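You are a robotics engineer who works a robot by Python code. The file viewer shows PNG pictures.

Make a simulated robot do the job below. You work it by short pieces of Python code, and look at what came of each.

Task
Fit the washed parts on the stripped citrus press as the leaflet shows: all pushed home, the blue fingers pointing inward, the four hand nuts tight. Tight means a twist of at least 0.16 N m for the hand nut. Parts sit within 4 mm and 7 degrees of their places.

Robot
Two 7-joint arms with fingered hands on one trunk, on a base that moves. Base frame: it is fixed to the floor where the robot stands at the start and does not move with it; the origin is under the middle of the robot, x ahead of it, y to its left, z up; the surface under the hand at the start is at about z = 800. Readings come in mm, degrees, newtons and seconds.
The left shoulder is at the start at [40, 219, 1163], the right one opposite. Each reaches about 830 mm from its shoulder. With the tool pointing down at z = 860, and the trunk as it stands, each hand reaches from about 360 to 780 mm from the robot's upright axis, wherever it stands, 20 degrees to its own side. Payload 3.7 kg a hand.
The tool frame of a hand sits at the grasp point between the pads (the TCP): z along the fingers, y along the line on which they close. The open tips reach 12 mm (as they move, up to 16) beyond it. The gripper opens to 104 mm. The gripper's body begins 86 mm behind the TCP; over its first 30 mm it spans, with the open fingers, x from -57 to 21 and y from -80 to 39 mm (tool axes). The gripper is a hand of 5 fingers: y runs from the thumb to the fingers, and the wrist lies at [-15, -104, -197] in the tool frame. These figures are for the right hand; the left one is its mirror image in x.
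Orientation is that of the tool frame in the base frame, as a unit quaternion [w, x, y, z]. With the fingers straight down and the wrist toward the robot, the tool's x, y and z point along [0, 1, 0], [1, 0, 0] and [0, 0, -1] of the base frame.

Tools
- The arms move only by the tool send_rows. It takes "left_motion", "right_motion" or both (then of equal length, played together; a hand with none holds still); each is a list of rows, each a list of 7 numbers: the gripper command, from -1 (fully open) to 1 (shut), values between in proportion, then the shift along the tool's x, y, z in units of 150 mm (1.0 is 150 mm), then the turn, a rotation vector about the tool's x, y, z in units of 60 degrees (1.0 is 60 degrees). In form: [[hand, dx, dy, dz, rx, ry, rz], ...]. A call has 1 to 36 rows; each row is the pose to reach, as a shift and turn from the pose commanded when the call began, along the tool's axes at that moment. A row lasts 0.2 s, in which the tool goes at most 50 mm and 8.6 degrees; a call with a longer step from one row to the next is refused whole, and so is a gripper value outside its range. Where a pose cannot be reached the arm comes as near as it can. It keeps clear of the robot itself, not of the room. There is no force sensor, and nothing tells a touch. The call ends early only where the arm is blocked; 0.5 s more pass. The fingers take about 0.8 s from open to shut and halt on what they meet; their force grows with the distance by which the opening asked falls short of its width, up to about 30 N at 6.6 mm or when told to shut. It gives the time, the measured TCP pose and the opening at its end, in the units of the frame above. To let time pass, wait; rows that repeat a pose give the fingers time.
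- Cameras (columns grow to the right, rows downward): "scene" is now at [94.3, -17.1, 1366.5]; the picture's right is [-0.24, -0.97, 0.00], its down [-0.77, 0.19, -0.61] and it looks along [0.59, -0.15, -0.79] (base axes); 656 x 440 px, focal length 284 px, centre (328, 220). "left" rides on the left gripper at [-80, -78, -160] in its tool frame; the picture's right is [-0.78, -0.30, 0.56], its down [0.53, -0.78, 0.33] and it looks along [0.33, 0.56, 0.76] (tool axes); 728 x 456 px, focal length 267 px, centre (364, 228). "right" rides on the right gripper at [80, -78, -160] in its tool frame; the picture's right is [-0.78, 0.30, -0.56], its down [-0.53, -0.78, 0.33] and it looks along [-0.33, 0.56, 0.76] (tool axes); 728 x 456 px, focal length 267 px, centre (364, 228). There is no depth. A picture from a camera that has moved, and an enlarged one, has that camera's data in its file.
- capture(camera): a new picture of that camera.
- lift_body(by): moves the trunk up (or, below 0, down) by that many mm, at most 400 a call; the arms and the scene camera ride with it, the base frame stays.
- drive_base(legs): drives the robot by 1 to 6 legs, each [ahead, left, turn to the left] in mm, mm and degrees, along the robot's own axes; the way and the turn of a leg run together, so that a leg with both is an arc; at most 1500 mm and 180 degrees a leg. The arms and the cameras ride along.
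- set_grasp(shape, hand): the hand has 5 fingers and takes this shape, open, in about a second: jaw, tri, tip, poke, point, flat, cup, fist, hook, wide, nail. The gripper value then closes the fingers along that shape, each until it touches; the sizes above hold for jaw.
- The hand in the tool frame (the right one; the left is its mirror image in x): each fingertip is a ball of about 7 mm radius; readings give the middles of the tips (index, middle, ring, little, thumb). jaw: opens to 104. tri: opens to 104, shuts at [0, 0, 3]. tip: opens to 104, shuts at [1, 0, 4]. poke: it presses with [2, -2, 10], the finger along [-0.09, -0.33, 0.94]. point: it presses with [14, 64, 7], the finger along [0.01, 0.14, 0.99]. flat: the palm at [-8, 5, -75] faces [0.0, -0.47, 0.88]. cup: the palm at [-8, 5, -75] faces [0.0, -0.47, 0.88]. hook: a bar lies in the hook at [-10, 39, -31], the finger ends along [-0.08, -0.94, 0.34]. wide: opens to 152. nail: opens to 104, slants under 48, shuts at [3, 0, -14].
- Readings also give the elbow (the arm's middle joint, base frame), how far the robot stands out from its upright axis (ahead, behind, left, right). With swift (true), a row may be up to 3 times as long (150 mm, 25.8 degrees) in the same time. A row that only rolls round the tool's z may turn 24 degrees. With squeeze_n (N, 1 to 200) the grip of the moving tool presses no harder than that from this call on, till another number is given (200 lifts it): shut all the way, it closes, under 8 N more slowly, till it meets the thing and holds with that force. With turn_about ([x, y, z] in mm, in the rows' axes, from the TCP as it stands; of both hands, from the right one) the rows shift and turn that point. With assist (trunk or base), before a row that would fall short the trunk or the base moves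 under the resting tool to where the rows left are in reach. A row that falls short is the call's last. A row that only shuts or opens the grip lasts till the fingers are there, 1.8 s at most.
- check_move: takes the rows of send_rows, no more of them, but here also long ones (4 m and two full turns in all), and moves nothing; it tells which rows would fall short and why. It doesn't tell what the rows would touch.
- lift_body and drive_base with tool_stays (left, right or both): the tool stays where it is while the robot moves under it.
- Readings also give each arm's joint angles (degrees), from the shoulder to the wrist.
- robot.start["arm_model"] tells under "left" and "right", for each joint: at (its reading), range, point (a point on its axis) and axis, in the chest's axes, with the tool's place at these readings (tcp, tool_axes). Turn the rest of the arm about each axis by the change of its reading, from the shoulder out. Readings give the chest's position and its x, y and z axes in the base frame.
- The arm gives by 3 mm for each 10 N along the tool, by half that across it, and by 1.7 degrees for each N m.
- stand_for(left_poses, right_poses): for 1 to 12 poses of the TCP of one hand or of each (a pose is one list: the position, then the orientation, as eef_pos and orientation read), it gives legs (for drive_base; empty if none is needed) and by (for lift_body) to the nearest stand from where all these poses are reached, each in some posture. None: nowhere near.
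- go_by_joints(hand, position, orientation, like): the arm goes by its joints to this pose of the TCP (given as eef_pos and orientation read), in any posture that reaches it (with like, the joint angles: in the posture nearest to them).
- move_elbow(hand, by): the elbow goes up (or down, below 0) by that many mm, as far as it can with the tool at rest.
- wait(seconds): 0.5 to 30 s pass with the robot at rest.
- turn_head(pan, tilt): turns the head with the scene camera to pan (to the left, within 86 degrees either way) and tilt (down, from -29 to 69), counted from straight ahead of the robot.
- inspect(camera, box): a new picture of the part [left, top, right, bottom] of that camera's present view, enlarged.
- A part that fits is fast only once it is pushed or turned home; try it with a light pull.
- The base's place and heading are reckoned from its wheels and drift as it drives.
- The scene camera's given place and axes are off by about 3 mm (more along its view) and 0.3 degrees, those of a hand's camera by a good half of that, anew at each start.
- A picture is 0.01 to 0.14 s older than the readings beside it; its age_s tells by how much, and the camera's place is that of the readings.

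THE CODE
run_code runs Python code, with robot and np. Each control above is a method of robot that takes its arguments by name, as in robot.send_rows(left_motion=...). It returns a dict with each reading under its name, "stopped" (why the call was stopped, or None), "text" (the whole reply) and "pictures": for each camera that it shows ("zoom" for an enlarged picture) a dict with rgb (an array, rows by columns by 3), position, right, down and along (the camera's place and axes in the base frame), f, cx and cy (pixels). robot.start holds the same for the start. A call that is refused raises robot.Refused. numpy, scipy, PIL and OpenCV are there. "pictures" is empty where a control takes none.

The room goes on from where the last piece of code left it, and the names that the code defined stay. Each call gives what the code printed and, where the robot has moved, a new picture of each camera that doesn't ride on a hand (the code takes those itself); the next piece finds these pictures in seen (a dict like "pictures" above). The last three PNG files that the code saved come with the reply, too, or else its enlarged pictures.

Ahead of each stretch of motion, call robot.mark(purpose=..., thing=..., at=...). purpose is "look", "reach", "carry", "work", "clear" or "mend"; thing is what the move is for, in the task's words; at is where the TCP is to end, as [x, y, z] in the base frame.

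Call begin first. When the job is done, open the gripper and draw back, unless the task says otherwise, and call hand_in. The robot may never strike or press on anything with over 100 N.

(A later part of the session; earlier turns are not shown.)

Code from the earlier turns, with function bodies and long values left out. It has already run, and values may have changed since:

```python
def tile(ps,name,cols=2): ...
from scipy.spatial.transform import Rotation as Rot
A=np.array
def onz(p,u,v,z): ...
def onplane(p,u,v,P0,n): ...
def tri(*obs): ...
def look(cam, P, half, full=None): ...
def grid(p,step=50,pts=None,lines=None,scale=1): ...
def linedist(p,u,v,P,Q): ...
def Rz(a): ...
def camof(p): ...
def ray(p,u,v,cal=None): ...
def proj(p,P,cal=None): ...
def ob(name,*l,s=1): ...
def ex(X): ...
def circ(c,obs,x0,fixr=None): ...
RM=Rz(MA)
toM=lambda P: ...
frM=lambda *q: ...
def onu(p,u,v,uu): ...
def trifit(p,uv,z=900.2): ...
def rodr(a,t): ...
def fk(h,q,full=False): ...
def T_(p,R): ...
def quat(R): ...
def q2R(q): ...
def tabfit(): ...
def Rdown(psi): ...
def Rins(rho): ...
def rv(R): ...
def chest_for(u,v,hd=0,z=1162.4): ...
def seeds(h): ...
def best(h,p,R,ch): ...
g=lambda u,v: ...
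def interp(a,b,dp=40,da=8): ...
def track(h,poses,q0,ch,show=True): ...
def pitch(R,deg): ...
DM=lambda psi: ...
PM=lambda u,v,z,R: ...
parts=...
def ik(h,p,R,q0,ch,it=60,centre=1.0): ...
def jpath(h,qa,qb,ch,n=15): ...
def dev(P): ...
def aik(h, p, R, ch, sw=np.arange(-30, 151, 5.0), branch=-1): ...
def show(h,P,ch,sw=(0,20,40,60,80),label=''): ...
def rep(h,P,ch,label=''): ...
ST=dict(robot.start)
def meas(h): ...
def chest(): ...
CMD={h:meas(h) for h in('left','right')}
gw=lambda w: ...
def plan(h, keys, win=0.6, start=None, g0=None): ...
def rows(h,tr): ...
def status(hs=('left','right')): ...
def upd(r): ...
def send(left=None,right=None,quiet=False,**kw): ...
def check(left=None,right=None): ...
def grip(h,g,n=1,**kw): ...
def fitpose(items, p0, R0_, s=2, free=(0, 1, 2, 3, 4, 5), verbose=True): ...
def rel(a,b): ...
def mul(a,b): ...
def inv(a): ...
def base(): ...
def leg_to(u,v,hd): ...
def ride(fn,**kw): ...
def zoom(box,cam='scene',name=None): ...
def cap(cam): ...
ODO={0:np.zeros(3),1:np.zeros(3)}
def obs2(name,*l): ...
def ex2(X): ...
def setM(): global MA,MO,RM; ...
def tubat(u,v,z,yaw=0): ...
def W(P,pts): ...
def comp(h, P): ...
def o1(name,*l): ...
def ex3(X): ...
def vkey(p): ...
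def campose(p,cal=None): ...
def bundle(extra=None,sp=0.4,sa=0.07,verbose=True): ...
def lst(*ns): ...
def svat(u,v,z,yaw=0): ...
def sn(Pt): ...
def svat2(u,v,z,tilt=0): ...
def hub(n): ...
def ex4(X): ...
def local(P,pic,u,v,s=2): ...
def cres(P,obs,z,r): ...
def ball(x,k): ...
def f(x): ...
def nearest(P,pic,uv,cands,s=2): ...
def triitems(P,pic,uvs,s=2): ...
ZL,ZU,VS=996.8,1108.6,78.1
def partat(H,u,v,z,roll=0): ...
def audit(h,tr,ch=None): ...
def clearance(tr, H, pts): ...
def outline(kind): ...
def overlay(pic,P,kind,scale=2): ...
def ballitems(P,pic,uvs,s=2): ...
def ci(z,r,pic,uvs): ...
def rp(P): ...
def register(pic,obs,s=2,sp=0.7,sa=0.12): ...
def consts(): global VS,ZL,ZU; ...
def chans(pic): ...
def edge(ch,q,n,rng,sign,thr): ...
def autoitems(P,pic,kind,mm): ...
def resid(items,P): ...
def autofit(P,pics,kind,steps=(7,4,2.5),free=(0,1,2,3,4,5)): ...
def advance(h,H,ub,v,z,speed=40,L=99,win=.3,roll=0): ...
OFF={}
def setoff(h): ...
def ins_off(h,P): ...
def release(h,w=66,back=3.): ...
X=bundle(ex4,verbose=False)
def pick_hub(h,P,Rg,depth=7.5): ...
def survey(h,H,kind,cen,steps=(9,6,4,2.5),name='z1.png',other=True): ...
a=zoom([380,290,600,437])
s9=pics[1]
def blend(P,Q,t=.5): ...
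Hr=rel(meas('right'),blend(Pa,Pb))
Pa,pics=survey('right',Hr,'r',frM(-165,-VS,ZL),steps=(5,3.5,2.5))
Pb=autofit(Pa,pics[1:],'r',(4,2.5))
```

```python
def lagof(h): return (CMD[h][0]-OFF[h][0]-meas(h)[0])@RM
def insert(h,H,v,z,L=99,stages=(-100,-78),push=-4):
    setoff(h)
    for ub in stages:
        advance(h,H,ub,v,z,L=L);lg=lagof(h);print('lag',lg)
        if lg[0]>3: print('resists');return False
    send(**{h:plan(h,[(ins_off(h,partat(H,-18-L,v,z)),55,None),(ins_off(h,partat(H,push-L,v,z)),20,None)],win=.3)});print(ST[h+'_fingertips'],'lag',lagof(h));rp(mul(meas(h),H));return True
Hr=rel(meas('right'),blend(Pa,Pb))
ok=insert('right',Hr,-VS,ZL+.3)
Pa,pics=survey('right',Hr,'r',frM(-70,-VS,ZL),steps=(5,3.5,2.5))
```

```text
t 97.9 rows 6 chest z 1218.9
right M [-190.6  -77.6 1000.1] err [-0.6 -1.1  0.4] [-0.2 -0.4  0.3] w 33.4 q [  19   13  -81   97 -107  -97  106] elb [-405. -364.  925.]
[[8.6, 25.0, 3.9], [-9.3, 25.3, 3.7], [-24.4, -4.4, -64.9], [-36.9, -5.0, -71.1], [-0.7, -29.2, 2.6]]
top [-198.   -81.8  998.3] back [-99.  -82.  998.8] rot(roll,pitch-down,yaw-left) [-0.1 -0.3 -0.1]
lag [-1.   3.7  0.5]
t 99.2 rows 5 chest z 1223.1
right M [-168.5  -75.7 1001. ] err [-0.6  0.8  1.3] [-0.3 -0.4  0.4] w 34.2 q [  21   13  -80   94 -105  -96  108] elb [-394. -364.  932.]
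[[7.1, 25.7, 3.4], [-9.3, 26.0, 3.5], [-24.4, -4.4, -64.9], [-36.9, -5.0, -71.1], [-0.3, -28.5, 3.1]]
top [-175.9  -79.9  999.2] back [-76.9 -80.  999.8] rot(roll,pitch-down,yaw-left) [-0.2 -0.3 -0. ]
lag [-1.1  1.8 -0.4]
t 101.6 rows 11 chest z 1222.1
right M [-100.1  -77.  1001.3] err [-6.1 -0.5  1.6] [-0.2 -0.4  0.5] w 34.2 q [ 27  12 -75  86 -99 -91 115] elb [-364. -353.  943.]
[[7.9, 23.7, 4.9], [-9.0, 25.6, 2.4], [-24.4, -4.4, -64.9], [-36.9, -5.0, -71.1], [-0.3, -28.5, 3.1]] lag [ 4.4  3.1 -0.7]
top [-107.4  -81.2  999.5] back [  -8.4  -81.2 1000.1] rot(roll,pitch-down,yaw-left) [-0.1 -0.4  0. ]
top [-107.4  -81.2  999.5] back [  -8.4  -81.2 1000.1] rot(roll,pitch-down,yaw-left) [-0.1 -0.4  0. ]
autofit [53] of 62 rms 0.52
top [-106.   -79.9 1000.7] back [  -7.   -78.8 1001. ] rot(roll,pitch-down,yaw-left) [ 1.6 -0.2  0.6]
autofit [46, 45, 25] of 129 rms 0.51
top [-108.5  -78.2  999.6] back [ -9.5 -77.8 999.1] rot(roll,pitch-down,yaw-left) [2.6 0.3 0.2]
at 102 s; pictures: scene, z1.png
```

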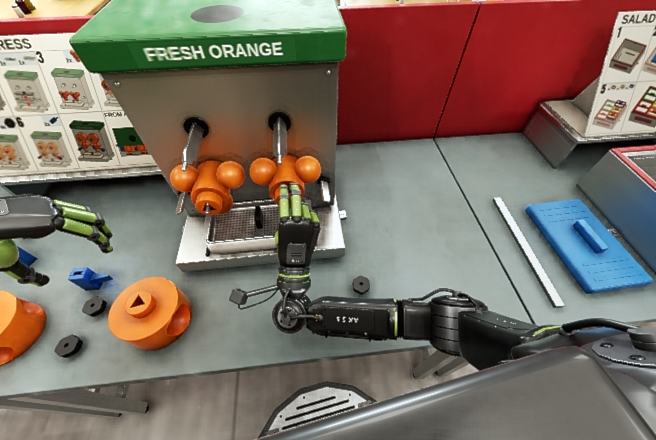

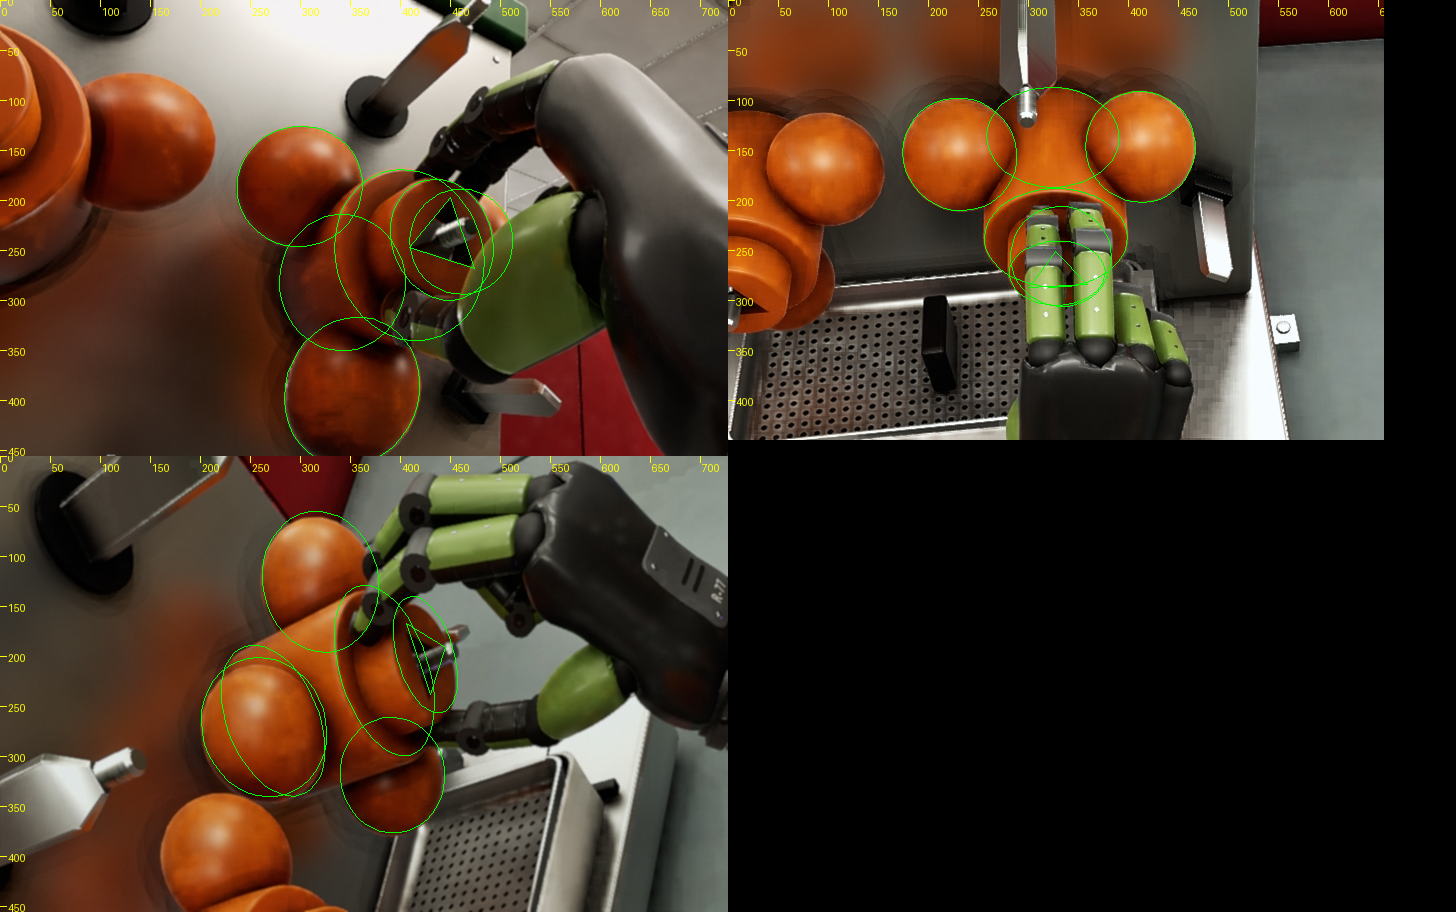

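```python
robot.mark(purpose='clear',thing='ball rotor',at=frM(-190,-70,1010).tolist())
t0,P0=release('right')
tr=t0+plan('right',[((P0[0]-RM[:,0]*40,P0[1]),90,None),((P0[0]+RM@A([-90,5,10]),P0[1]),160,None)],start=P0,g0=gw(66),win=.4)
send(right=tr)
def feas(h,P,ch):
    o=aik(h,*P,ch,np.arange(0,121,10.))
    if o is None: return -99
    return max([x[2] for x in o if x[3][2]>885 or x[3][0]<-470] or [-98])
def rrange(h,v,z,ch,u=-122):
    s=1 if h=='left' else -1
    ok=[r for r in range(-90,226,15) if feas(h,(frM(u,v,z),Rins(s*r)),ch)>6];return (s*ok[0],s*ok[-1],len(ok)) if ok else None
for st in[(-630,170,0,1219),(-680,60,0,1219),(-660,120,0,1219),(-700,0,0,1219),(-630,170,0,1162)]:
    ch=chest_for(*st);print(st)
    for h in('left','right'): print('  ',h,[rrange(h,v,z,ch) for v,z in[(VS,ZL),(VS,ZU),(-VS,ZL),(-VS,ZU)]])
    for n,z in[('d1',891),('d2',891),('n1',814),('n2',814),('n3',814),('n4',814),('b1',852),('b2',852)]:
        print('  ',n,*[(h[0],[ps for ps in range(-120,121,30) if feas(h,(frM(*parts[n][:2],z),DM(ps)),ch)>6]) for h in('left','right')])
```

```text
t 104.8 rows 10 chest z 1221.1
right M [-187.1  -70.1 1011.9] err [-0.2  1.4  2.2] [-0.2 -0.1  0.1] w 66.1 q [  20   12  -81   97 -106  -96  104] elb [-400. -361.  927.]
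(-630, 170, 0, 1219)
   left [(-45, 210, 18), (-45, 210, 18), (45, 135, 7), (30, 135, 8)]
   right [(90, -225, 22), (90, -225, 22), (90, -225, 22), (90, -225, 22)]
   d1 ('l', [-120, -90, -60, -30, 0, 30, 60, 90]) ('r', [])
   d2 ('l', [-120, -90, -60, -30, 0, 30, 60, 120]) ('r', [-120, -60, -30, 0, 30, 60, 90, 120])
   n1 ('l', [-120, -90, -60, -30, 0, 30, 60, 120]) ('r', [30, 60, 90, 120])
   n2 ('l', [-120, -90, -60, -30, 0, 30, 60, 90]) ('r', [30, 60, 90])
   n3 ('l', [0, 30, 60]) ('r', [])
   n4 ('l', []) ('r', [-120, -90, -60, -30, 0, 30, 60, 90, 120])
   b1 ('l', [-120, -90, -60, -30, 0, 30, 60, 90]) ('r', [30, 60])
   b2 ('l', [-60, -30, 0, 30, 60, 90, 120]) ('r', [])
(-680, 60, 0, 1219)
   left [(-75, 225, 21), (-90, 225, 22), (0, 195, 14), (-15, 195, 15)]
   right [(75, -225, 21), (90, -225, 22), (90, -225, 22), (90, -225, 22)]
   d1 ('l', [-120, -90, -60, -30, 0, 30, 60, 90, 120]) ('r', [])
   d2 ('l', [-120, -90, -60, -30, 0, 30, 60]) ('r', [0, 30, 60, 90, 120])
   n1 ('l', [-120, -90, -60, -30, 0, 30, 60, 90]) ('r', [])
   n2 ('l', [-120, -90, -60, -30, 0, 30, 60, 90, 120]) ('r', [])
   n3 ('l', []) ('r', [])
   n4 ('l', []) ('r', [-90, -60, -30, 0, 30, 60, 90, 120])
   b1 ('l', [-90, -60, -30, 0, 30, 60, 90, 120]) ('r', [])
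   b2 ('l', [0, 30, 60]) ('r', [])
(-660, 120, 0, 1219)
   left [(-75, 225, 21), (-75, 225, 21), (30, 165, 10), (15, 165, 11)]
   right [(90, -225, 22), (90, -225, 22), (90, -225, 22), (90, -225, 22)]
   d1 ('l', [-120, -90, -60, -30, 0, 30, 60, 90, 120]) ('r', [])
   d2 ('l', [-120, -90, -60, -30, 0, 30, 60]) ('r', [-30, 0, 30, 60, 90, 120])
   n1 ('l', [-120, -90, -60, -30, 0, 30, 60]) ('r', [60, 90])
   n2 ('l', [-120, -90, -60, -30, 0, 30, 60, 90]) ('r', [60])
   n3 ('l', []) ('r', [])
   n4 ('l', []) ('r', [-120, -90, -60, -30, 0, 30, 60, 90, 120])
   b1 ('l', [-120, -90, -60, -30, 0, 30, 60, 90, 120]) ('r', [])
   b2 ('l', [-30, 0, 30, 60, 90]) ('r', [])
(-700, 0, 0, 1219)
   left [(-90, 225, 22), (-90, 225, 22), (-30, 225, 18), (-60, 225, 20)]
   right [(30, -225, 18), (60, -225, 20), (90, -225, 22), (90, -225, 22)]
   d1 ('l', [-60, -30, 0, 30, 60, 90, 120]) ('r', [])
   d2 ('l', [-120, -90, -60, -30, 0, 30, 60, 90]) ('r', [30, 60, 90])
   n1 ('l', [-120, -90, -60, -30, 0, 30, 60, 90, 120]) ('r', [])
   n2 ('l', [-120, -90, -60, -30, 0, 30, 60, 90, 120]) ('r', [])
   n3 ('l', []) ('r', [])
   n4 ('l', [-60, -30]) ('r', [-90, -60, -30, 0, 30, 60, 90, 120])
   b1 ('l', [-60, -30, 0, 30, 60, 90, 120]) ('r', [])
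   b2 ('l', []) ('r', [])
(-630, 170, 0, 1162)
   left [(-45, 210, 18), (-45, 210, 18), (45, 135, 7), (30, 135, 8)]
   right [(90, -210, 21), (90, -210, 21), (90, -225, 22), (90, -225, 22)]
   d1 ('l', [-120, -90, -60, -30, 0, 30, 60, 90]) ('r', [])
   d2 ('l', [-120, -90, -60, -30, 0, 30, 60, 120]) ('r', [-120, -60, -30, 0, 30, 60, 90, 120])
   n1 ('l', [-120, -90, -60, -30, 60, 120]) ('r', [30, 60, 90, 120])
   n2 ('l', [-120, -90, -60, -30, 0, 30, 60]) ('r', [30, 60, 90, 120])
   n3 ('l', [0, 30, 60]) ('r', [])
   n4 ('l', []) ('r', [-120, -90, -60, -30, 0, 30, 60, 90, 120])
   b1 ('l', [-120, -90, -60, -30, 0, 30, 60, 90]) ('r', [30, 60, 90])
   b2 ('l', [-60, -30, 0, 30, 60, 90, 120]) ('r', [])
at 105 s; pictures: scene
```

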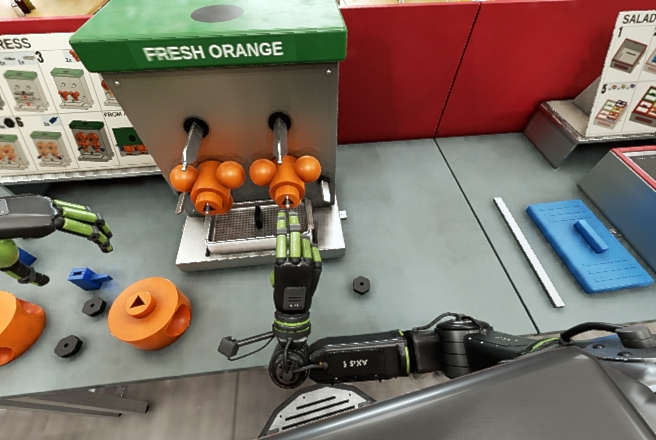

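```python
DRUM=[A([64.5*np.sin(t),64.5*np.cos(t),z]) for t in np.radians(np.arange(0,360,30)) for z in(23,99)]
ch3=chest_for(-632,175,-3,1219)
def Hnom(a,psi): return rel((A([0,0,0.]),DM(psi)),(A([0,0,6.5])-DM(psi)[:,1]*1.5,DM(a)))
c2,a2,_=hub('d2');c1,a1,_=hub('d1');print(a1,a2)
for psi in(25,40):
    H=Hnom(a2,psi);p=c2-[0,0,7];R=DM(psi);Pe=partat(H,-243,-VS,ZU)
    tr=plan('right',[((p+[0,0,25],R),70,None),((p+[0,0,75],R),150,None),(PM(-243,200,1020,pitch(DM(psi),45)),200,None,33),(PM(-238,100,1050,pitch(DM(psi-5),88)),190,None,33),((Pe[0]+RM@A([0,40,-25]),Pe[1]),180,None),(Pe,120,None)],start=(p,R),g0=1)
    audit('right',tr,ch3);clearance(tr,H,DRUM)
for psi in(-40,-55):
    H=Hnom(a1,psi);p=c1-[0,0,7];R=DM(psi);Pe=partat(H,-243,VS,ZU)
    tr=plan('left',[((p+[0,0,25],R),70,None),((p+[0,0,75],R),150,None),(PM(-200,500,1020,pitch(DM(psi+10),45)),200,None,33),(PM(-225,380,1040,pitch(DM(-15),88)),190,None,33),((Pe[0]+RM@A([0,120,-25]),Pe[1]),180,None),(Pe,120,None)],start=(p,R),g0=1)
    audit('left',tr,ch3);clearance(tr,H,DRUM)
```

```text
-39.907635204689704 10.581770531295357
margins [29, 29, 27, 26, 24, 21, 17, 14, 12, 11, 9, 9, 8, 9, 9, 11, 14, 16, 16, 15, 13, 12, 11, 10, 10, 9]
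[(-188, 801), (-188, 809), (-188, 824), (-187, 846), (-183, 864), (-176, 874), (-167, 877), (-158, 881), (-150, 886), (-144, 893), (-137, 901), (-133, 909), (-131, 917), (-130, 925), (-130, 936), (-132, 947), (-136, 960), (-140, 973), (-142, 985), (-144, 996), (-144, 1006), (-144, 1016), (-144, 1027), (-144, 1037), (-144, 1044), (-144, 1046)]
margins [30, 29, 28, 26, 24, 21, 17, 14, 11, 9, 7, 6, 5, 5, 6, 8, 10, 12, 13, 12, 11, 10, 10, 9, 9, 9]
[(-187, 801), (-187, 809), (-187, 824), (-187, 846), (-183, 864), (-176, 874), (-166, 877), (-158, 881), (-150, 886), (-144, 893), (-137, 901), (-133, 909), (-131, 917), (-130, 926), (-130, 936), (-132, 947), (-136, 960), (-139, 973), (-142, 985), (-144, 996), (-144, 1006), (-144, 1016), (-144, 1027), (-144, 1037), (-144, 1044), (-144, 1046)]
margins [30, 30, 28, 27, 25, 22, 19, 16, 14, 12, 11, 9, 8, 7, 8, 9, 11, 14, 15, 16, 15, 16, 18, 20, 23, 25, 28, 31, 28, 26, 26]
[(None, 801), (None, 809), (None, 824), (None, 846), (None, 864), (None, 874), (None, 877), (None, 880), (None, 885), (None, 891), (None, 898), (None, 906), (None, 913), (None, 920), (None, 929), (None, 938), (None, 949), (None, 961), (None, 972), (None, 982), (None, 991), (-139, 1000), (-141, 1009), (-143, 1017), (-144, 1024), (-144, 1029), (-144, 1034), (-144, 1039), (-144, 1043), (-144, 1045), (-144, 1046)]
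margins [36, 36, 35, 33, 31, 28, 25, 22, 19, 17, 15, 13, 11, 10, 9, 9, 10, 12, 14, 15, 15, 14, 14, 15, 16, 18, 21, 23, 26, 28, 30, 31]
[(None, 801), (None, 809), (None, 824), (None, 846), (None, 864), (None, 874), (None, 877), (None, 881), (None, 885), (None, 891), (None, 899), (None, 906), (None, 913), (None, 919), (None, 927), (None, 934), (None, 942), (None, 951), (None, 961), (None, 971), (None, 981), (None, 990), (-139, 1000), (-141, 1008), (-143, 1017), (-144, 1024), (-144, 1029), (-144, 1034), (-144, 1039), (-144, 1043), (-144, 1045), (-144, 1046)]
at 105 s; pictures: none, as the robot has not moved
```

```python
robot.mark(purpose='reach',thing='drum',at=(c2-[0,0,7]).tolist())
leg=leg_to(-635,178,-3);print(leg)
r=ride(robot.drive_base,legs=[leg]);STAND=3;ODO[3]=np.zeros(3)
S=cap('scene');s3a=look('scene',frM(-70,0,1040),85,S);s3b=look('scene',frM(-200,430,830),125,S);s3c=look('scene',X['n4']+[0,0,20],45,S)
grid(s3a,pts=[X[k] for k in('tLL','tLR','tUL','tUR','rUL','rUR','pRa','pRta','pLa','pLta')],scale=2).save('z1.png')
grid(s3b,scale=2).save('z2.png');grid(s3c).save('z3.png')
```

```text
[-35.06147202532346, 293.53748552669566, -10.7865284522962]
None t 107.5 base [-634.5  163.6    0. ] -2.2134715477038007 chest z 1221.8
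left M [-237.6  452.5 1057.7] err [0. 0. 0.] [0. 0. 0.] w 70.2 q [ 78  84 -70 116 112 -65 -33] elb [-523.  696. 1219.]
right M [-233.9  142.6 1011.6] err [0. 0. 0.] [0. 0. 0.] w 66.1 q [  20   12  -81   97 -106  -96  104] elb [-495. -105.  927.]
at 107 s; pictures: scene, z1.png, z2.png, z3.png
```

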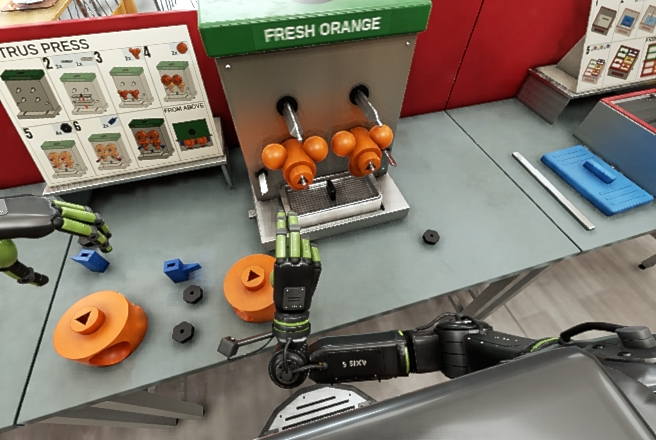

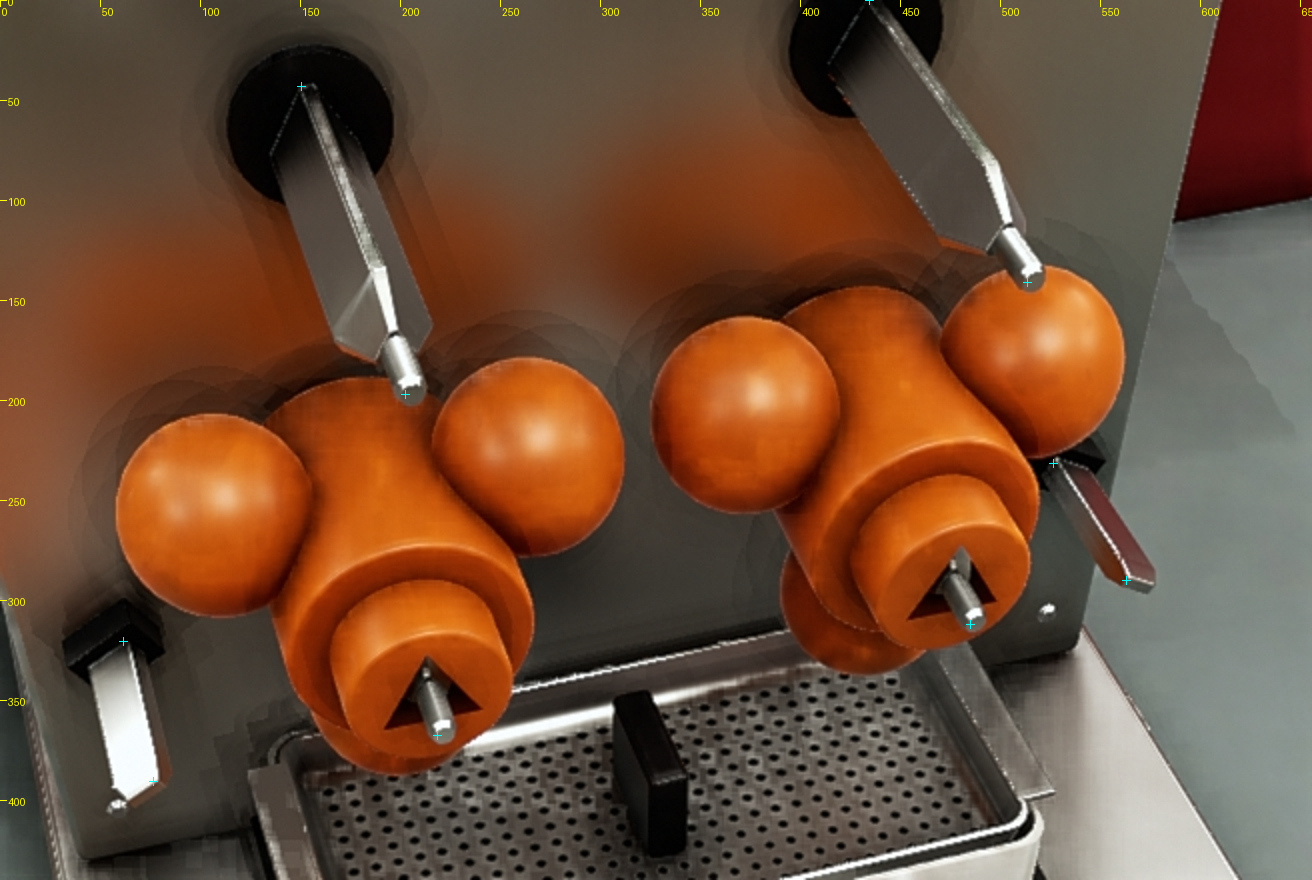

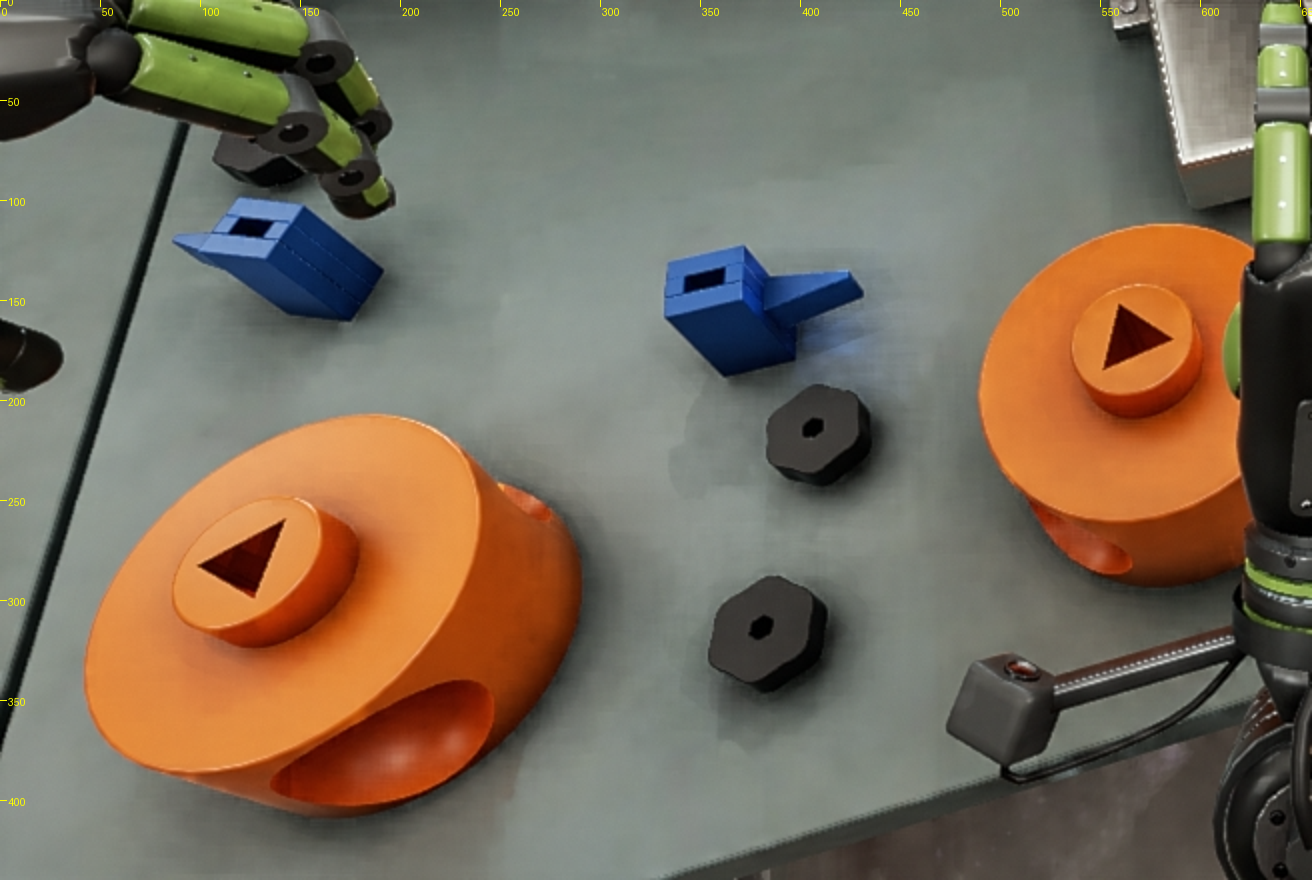

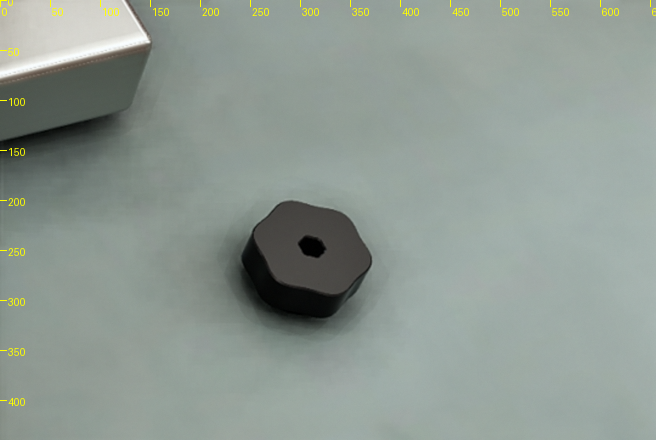

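```python
for n,u,v in [('tUL',412,392),('tUR',1033,279),('tLL',444,732),('tLR',975,621),('rUL',309,85),('kUR',991,163),('pRa',1060,459),('pRta',1132,578),('pLa',129,641),('pLb',89,670)]: obs2(n,(s3a,u,v))
for n,u,v in [('d1a',198,566),('d1b',285,518),('d1c',254,598),('d2a',1120,304),('d2b',1173,338),('d2c',1103,369),('n1',761,627),('n2',813,428),('b1fl',668,264),('b1fr',745,245),('b1nr',743,299),('b1nl',665,318),('b1nlb',726,376),('b2a',241,197),('b2b',304,205),('b2c',266,259),('b2cb',351,321),('b2bb',384,271)]: obs2(n,(s3b,u,v))
o1('n4',(s3c,312,246));o1('baseFR',(s3c,151,43))
X=bundle(ex4,verbose=False);setM();consts();lst('tLR','tUL','tUR','n1','n2','n3','n4','d2a','d1a','b1nlb')
c2,a2,_=hub('d2');c1,a1,_=hub('d1');print(toM(c2),a2,toM(c1),a1)
Rg=DM(25)
tr=plan('right',[(PM(-228,195,1005,pitch(DM(10),50)),150,None),((c2+[0,0,75]+RM@A([0,-3,0]),Rg),150,gw(66)),((c2+[0,0,26],Rg),90,gw(64))])
audit('right',tr);r=check(right=tr);assert 'every row' in r['text']
send(right=tr)
r8=look('right',c2,160);s8=look('scene',c2-[0,0,30],60)
P2=autofit((c2,DM(a2)),[r8],'d',free=(0,1,5));print(toM(P2[0]),np.degrees(rv(P2[1]@DM(a2).T)))
tile([overlay(r8,P2,'d',1),overlay(s8,P2,'d',1)],'z1.png')
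```

```text
{'scene': [0.6, 0.1, -2.74, -0.08, 0.05, 0.29], 'left': [1.24, 0.11, 1.21, 0.12, -0.05, 0.09], 'right': [1.22, -1.44, 0.62, -0.1, -0.17, 0.03]} {0: [0.57, 1.71, 0.25], 1: [0.42, -0.16, 0.21], 2: [0.55, -2.02, 0.18], 3: [0.0, 0.0, 0.0]} rms 0.55 sd [0.7 0.7 0.7 0.4 0.6 0.6 0.6 0.5 0.5]
M [ 549.2 -340.9    0. ] -11.309685514793799
998.5383133576249 1110.6775275988493 78.09957148642303
tLR [-123.   -78.1  998.5] [0.6, 0.9, 0.2, 0.3, 0.2, 0.2, 0.2, 0.2, 1.1, 0.7, 0.3]
tUL [-123.    78.1 1110.7] [0.5, 0.3, 0.2, 0.4, 0.3, 0.1, 0.3]
tUR [-123.   -78.  1110.7] [0.4, 0.4, 0.5, 0.3, 0.1]
n1 [-288.3  391.8  820.5] [0.1, 0.1, 0.0, 0.2, 0.3, 0.2]
n2 [-207.4  371.8  820.5] [0.1, 0.1, 0.1, 0.1, 0.1]
n3 [ 27.4 631.7 820.5] [0.3, 0.2, 0.3]
n4 [-221.1 -225.2  820.6] [0.3, 0.3, 0.5, 0.2, 0.2, 0.1]
d2a [-230.8  227.3  898.2] [0.1, 0.1, 0.3, 0.2, 0.4]
d1a [-241.8  552.5  898.2] [0.1, 0.1, 0.2, 0.2]
b1nlb [-158.5  417.8  798.9] [0.5, 0.0, 0.1, 0.5]
[-247.1  224.2  898.2] 10.56495824380851 [-244.7  536.3  898.3] -39.850728027751444
margins [30, 31, 35, 34, 29, 25, 22, 19, 17, 15, 15, 15, 17, 19, 23, 25, 27, 27, 28, 28]
20 rows: every row is in reach
right fingertips at the last pose, as now bent (base frame): [[387.0, -57.0, 920.0], [391.0, -72.0, 920.0], [349.0, -100.0, 979.0], [349.0, -111.0, 986.0], [310.0, -84.0, 921.0]]
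t 111.9 rows 20 chest z 1221.6
right M [-248.3  222.   923.5] err [-1.2 -2.3 -0.7] [-0.1  0.2 -0.3] w 64.7 q [ 35   6 -58 117  12 -98  40] elb [-417.  -73.  966.]
autofit [46] of 49 rms 0.41
[-249.8  223.6  898.2] [ 0.   0.  -0.2]
at 112 s; pictures: scene, z1.png
```

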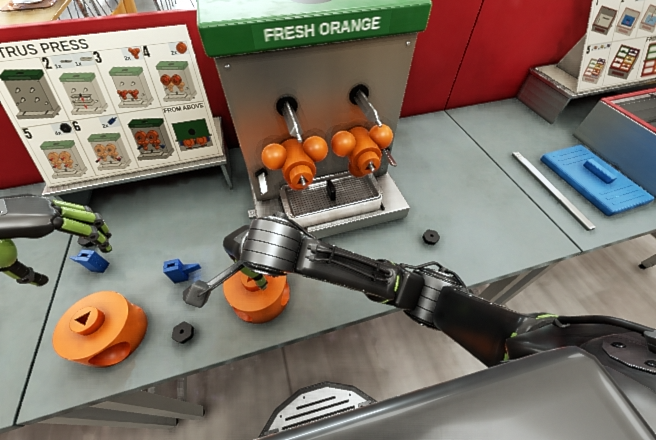

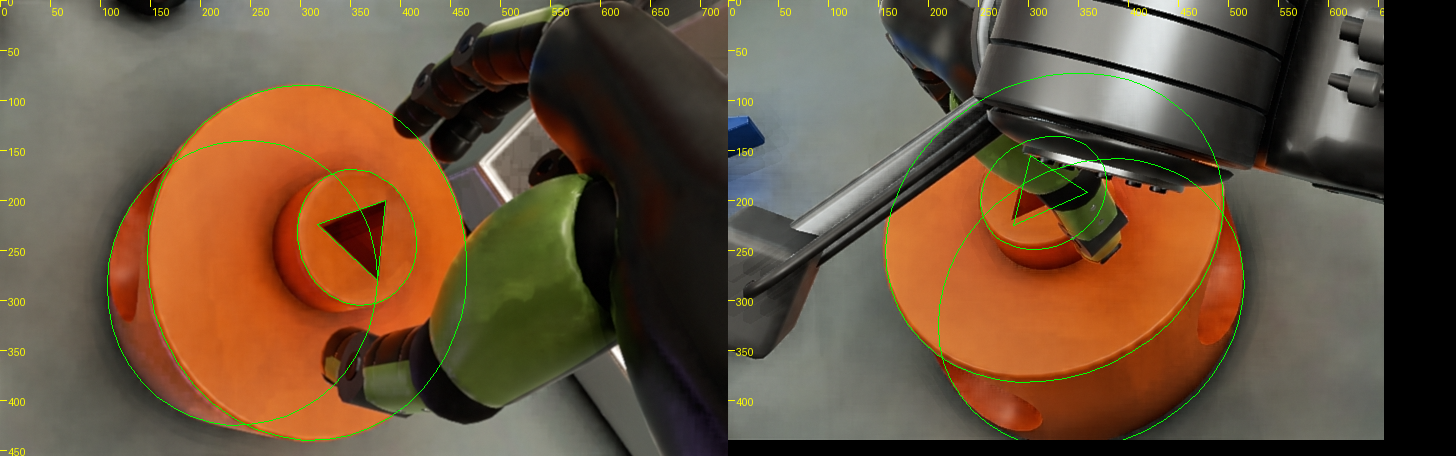

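```python
Pf=autofit(P2,[r8],'d',(4,2.5),free=(0,1,2,5));print(toM(Pf[0]))
pick_hub('right',(np.r_[(P2[0][:2]+Pf[0][:2])/2,P2[0][2]],P2[1]),Rg,7.0)
r9=zoom([120,120,520,420],'right');Pa=autofit(P2,[r9],'d',free=(0,1,2,5));Hd=rel(meas('right'),Pa);print(Hd[0],np.degrees(rv(Hd[1])))
robot.mark(purpose='carry',thing='drum',at=partat(Hd,-107,-VS,ZU)[0].tolist())
p,R=CMD['right']
tr=plan('right',[((p+[0,0,25],R),60,None),((p+[0,0,70],R),130,None),(PM(-245,215,1005,pitch(DM(25),40)),150,None,30)])
audit('right',tr);r=check(right=tr);clearance(tr,Hd,DRUM);assert 'every row' in r['text']
send(right=tr);print(ST['right_fingertips'])
Pa,pics=survey('right',Hd,'d',CMD['right'][0],steps=(12,8,5,2.5))
H2=rel(meas('right'),Pa);print(H2[0],np.degrees(rv(H2[1])))
```

```text
autofit [48] of 49 rms 0.33
[-250.4  223.7  899.8]
t 114.9 rows 1 chest z 1221.6
right M [-248.8  223.9  891.1] err [-1.  -2.5 -0.9] [-0.4  0.3  0.1] w 35.6 q [ 32   8 -60 114  10 -92  40] elb [-431.  -84.  961.]
[[9.5, 26.8, 4.3], [-9.4, 26.9, 4.0], [-24.7, -6.9, -61.0], [-35.1, -7.8, -66.1], [0.1, -28.1, 2.7]]
autofit [46] of 46 rms 0.36
[  1.3  -2.6 -10.3] [-0.2  0.2 15.2]
margins [30, 30, 29, 28, 26, 24, 21, 19, 17, 15, 14, 13, 13, 13]
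14 rows: every row is in reach
right fingertips at the last pose, as now bent (base frame): [[372.0, -68.0, 1015.0], [374.0, -85.0, 1020.0], [310.0, -102.0, 1054.0], [307.0, -112.0, 1061.0], [330.0, -92.0, 986.0]]
[(-190, 805), (-190, 810), (-190, 822), (-190, 839), (-188, 855), (-184, 868), (-176, 873), (-169, 875), (-162, 877), (-156, 881), (-150, 885), (-146, 890), (-144, 893), (-144, 894)]
t 118.4 rows 14 chest z 1222.0
right M [-245.6  212.1 1004.8] err [-0.6 -2.9 -0.2] [-0.2  0.5  0.3] w 34.0 q [ 42  14 -83 132 -26 -94  50] elb [-395. -117.  996.]
[[8.9, 26.7, 3.9], [-8.8, 25.8, 4.3], [-24.8, -4.1, -66.0], [-36.6, -5.7, -69.8], [0.1, -28.1, 2.7]]
top [-254.4  212.2 1010.9] back [-191.1  212.8  934.7] rot(roll,pitch-down,yaw-left) [-9.3 50.2  4.8]
autofit [43] of 45 rms 0.37
top [-253.1  213.1 1009.5] back [-192.5  215.5  931.3] rot(roll,pitch-down,yaw-left) [-9. 52.  6.]
autofit [42, 16, 40] of 98 rms 0.53
top [-249.7  211.6 1008.3] back [-189.4  216.9  930. ] rot(roll,pitch-down,yaw-left) [-8.8 51.9  7.9]
[-0.1 -1.1 -5.4] [ 0.9  3.5 14.4]
at 118 s; pictures: scene, z1.png
```

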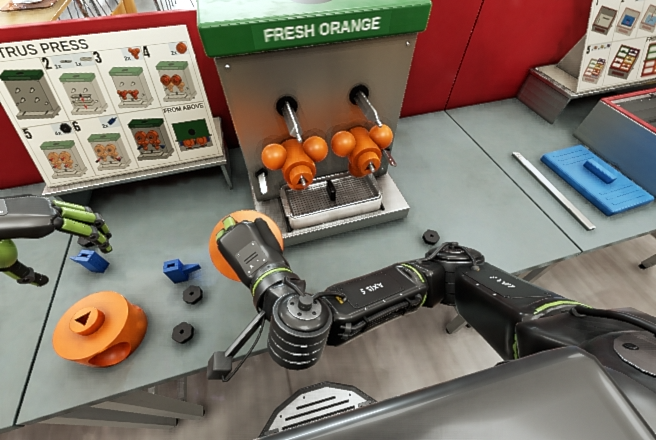

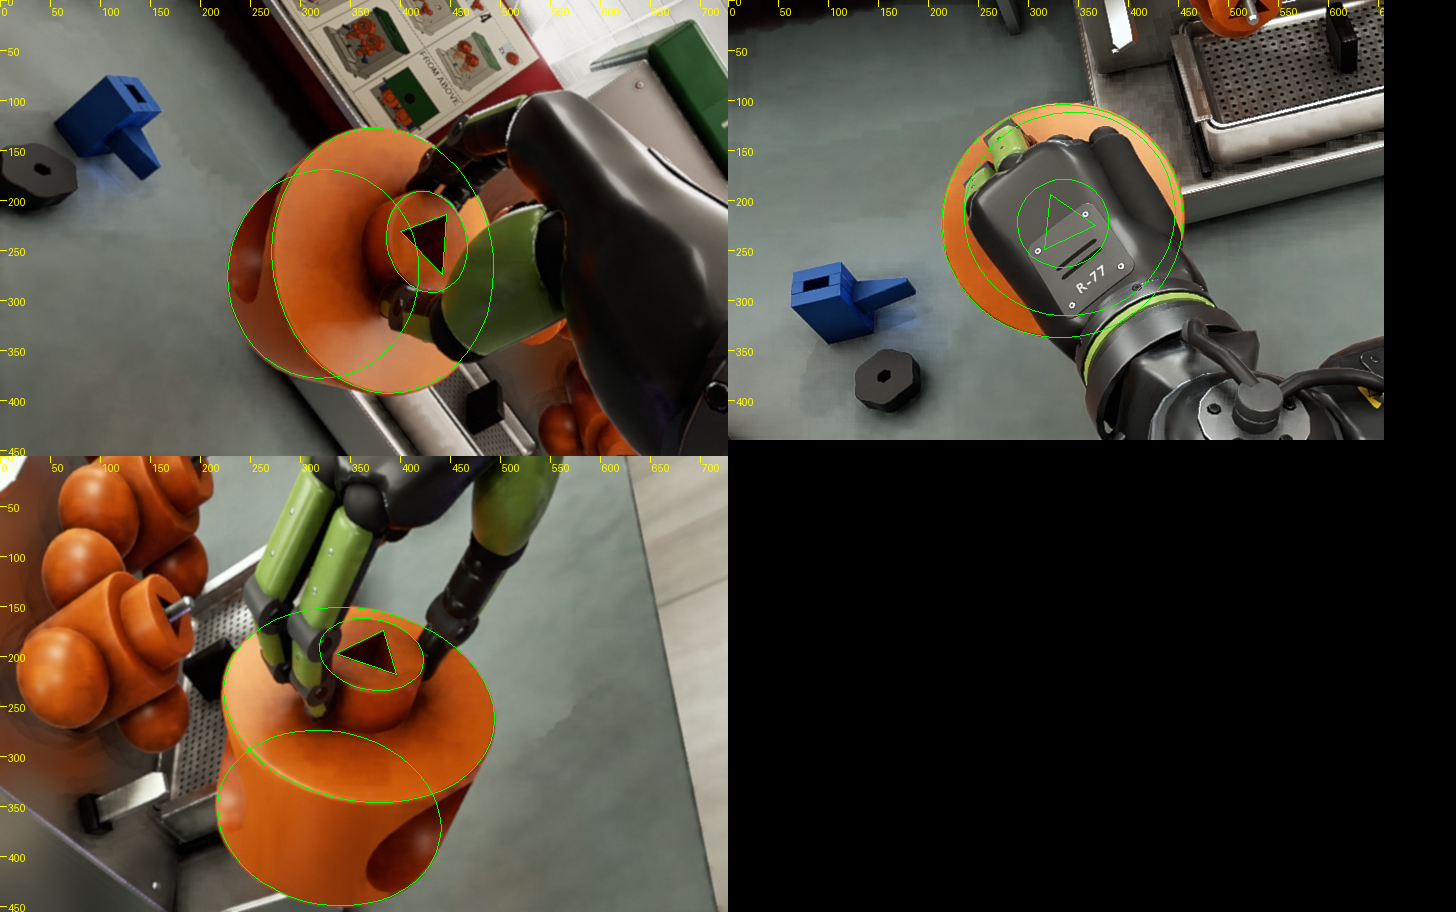

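```python
Hd=H2;Pe=partat(Hd,-243,-VS,ZU)
tr=plan('right',[(PM(-246,130,1040,pitch(DM(18),86)),190,None,33),((Pe[0]+RM@A([-2,45,-22]),Pe[1]),180,None),(Pe,110,None)])
audit('right',tr);r=check(right=tr);clearance(tr,Hd,DRUM);assert 'every row' in r['text']
send(right=tr);print(ST['right_fingertips'])
Pa,pics=survey('right',Hd,'d',frM(-170,-VS,ZU),steps=(9,6,4,2.5))
Pb=autofit(Pa,pics[1:],'d',(4,2.5));rp(Pb)
```

```text
margins [13, 12, 12, 12, 13, 14, 16, 19, 20, 19, 17, 15, 13, 12, 11, 11, 10, 10]
18 rows: every row is in reach
right fingertips at the last pose, as now bent (base frame): [[307.0, -359.0, 1135.0], [302.0, -376.0, 1139.0], [229.0, -380.0, 1113.0], [223.0, -391.0, 1113.0], [301.0, -380.0, 1085.0]]
[(-139, 892), (-137, 895), (-135, 900), (-133, 908), (-134, 918), (-135, 928), (-137, 939), (-141, 952), (-144, 965), (-146, 977), (-146, 988), (-146, 1000), (-146, 1012), (-146, 1023), (-145, 1032), (-145, 1040), (-144, 1045), (-144, 1046)]
t 123.0 rows 18 chest z 1223.5
right M [-238.2  -79.7 1111.5] err [-0.6 -1.7 -0.4] [ 0.  -0.2 -0.3] w 33.3 q [  48   72 -100  134  -92  -86  107] elb [-532. -350. 1143.]
[[9.4, 25.2, 4.2], [-8.8, 25.8, 4.3], [-24.8, -4.1, -66.0], [-36.6, -5.7, -69.8], [-0.5, -29.6, 3.3]]
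top [-243.6  -79.7 1110.3] back [-144.6  -80.2 1110.6] rot(roll,pitch-down,yaw-left) [ 0.  -0.2 -0.3]
autofit [43] of 44 rms 0.31
top [-246.4  -82.4 1112.2] back [-147.6  -77.9 1108.1] rot(roll,pitch-down,yaw-left) [-0.8  2.4  2.6]
autofit [43, 31, 0] of 77 rms 0.60
top [-247.5  -81.7 1111.1] back [-148.6  -77.6 1108.6] rot(roll,pitch-down,yaw-left) [-0.3  1.4  2.4]
autofit [36, 0] of 36 rms 0.28
top [-246.1  -81.6 1109.5] back [-147.2  -77.2 1108.4] rot(roll,pitch-down,yaw-left) [2.7 0.6 2.5]
at 123 s; pictures: scene, z1.png
```

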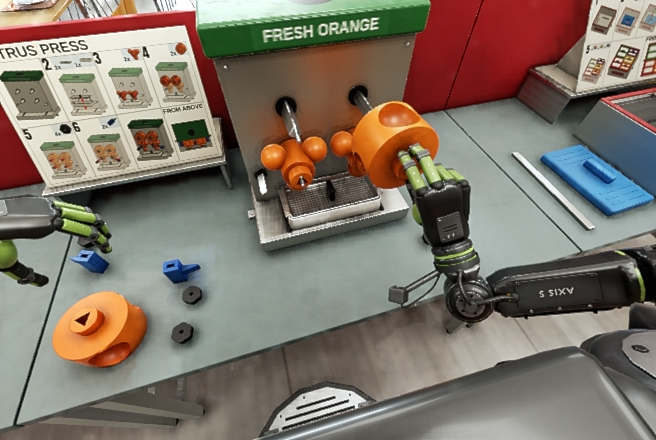

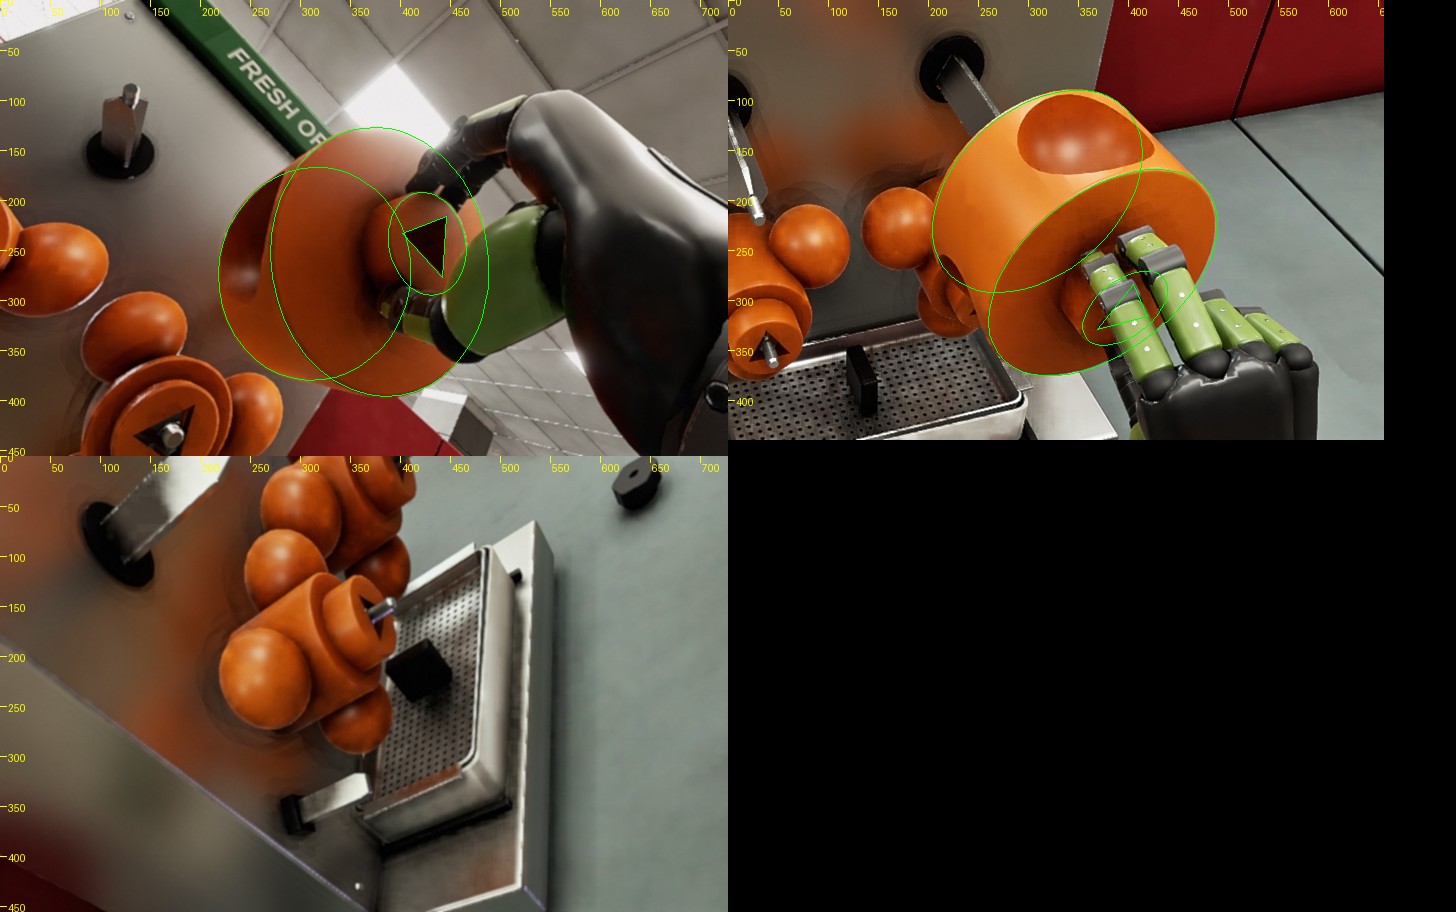

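```python
ra=look('right',X['tUL'],40);rb=look('right',X['tLR'],40)
print(proj(ra,X['tUL']),proj(rb,X['tLR']))
tile([grid(ra,pts=[X['tUL']]),grid(rb,pts=[X['tLR']])],'z2.png')
Hd=rel(meas('right'),Pa)
send(right=plan('right',[(comp('right',partat(Hd,-131-99,-VS,ZU)),35,None,10)],win=.4));print(ST['right_fingertips'])
Pa,pics=survey('right',Hd,'d',frM(-170,-VS,ZU),steps=(5,3.5,2.5),other=False)
Pb=autofit(Pa,pics[1:],'d',(4,2.5));rp(Pb)
```

```text
[359.9 228.2] [368. 224.]
t 124.3 rows 5 chest z 1223.5
right M [-220.2  -75.8 1109.2] err [-0.1 -1.  -2.5] [0.2 0.3 0.1] w 33.8 q [ 48  69 -98 131 -89 -87 105] elb [-518. -343. 1132.]
[[9.4, 25.2, 4.2], [-8.8, 25.8, 4.3], [-24.8, -4.1, -66.0], [-36.6, -5.7, -69.8], [-0.5, -29.6, 3.3]]
top [-229.6  -77.5 1108.6] back [-130.6  -76.9 1107.7] rot(roll,pitch-down,yaw-left) [0.2 0.5 0.4]
autofit [39] of 41 rms 0.23
top [-227.5  -79.  1112.8] back [-128.5  -78.2 1110.2] rot(roll,pitch-down,yaw-left) [-0.7  1.5  0.4]
autofit [41, 24] of 66 rms 0.45
top [-229.7  -77.3 1111.3] back [-130.7  -77.6 1110.3] rot(roll,pitch-down,yaw-left) [-0.7  0.6 -0.2]
autofit [34] of 34 rms 0.26
top [-229.2  -77.7 1109.1] back [-130.2  -77.7 1110.6] rot(roll,pitch-down,yaw-left) [ 2.7 -0.9 -0. ]
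at 124 s; pictures: scene, z2.png, z1.png
```

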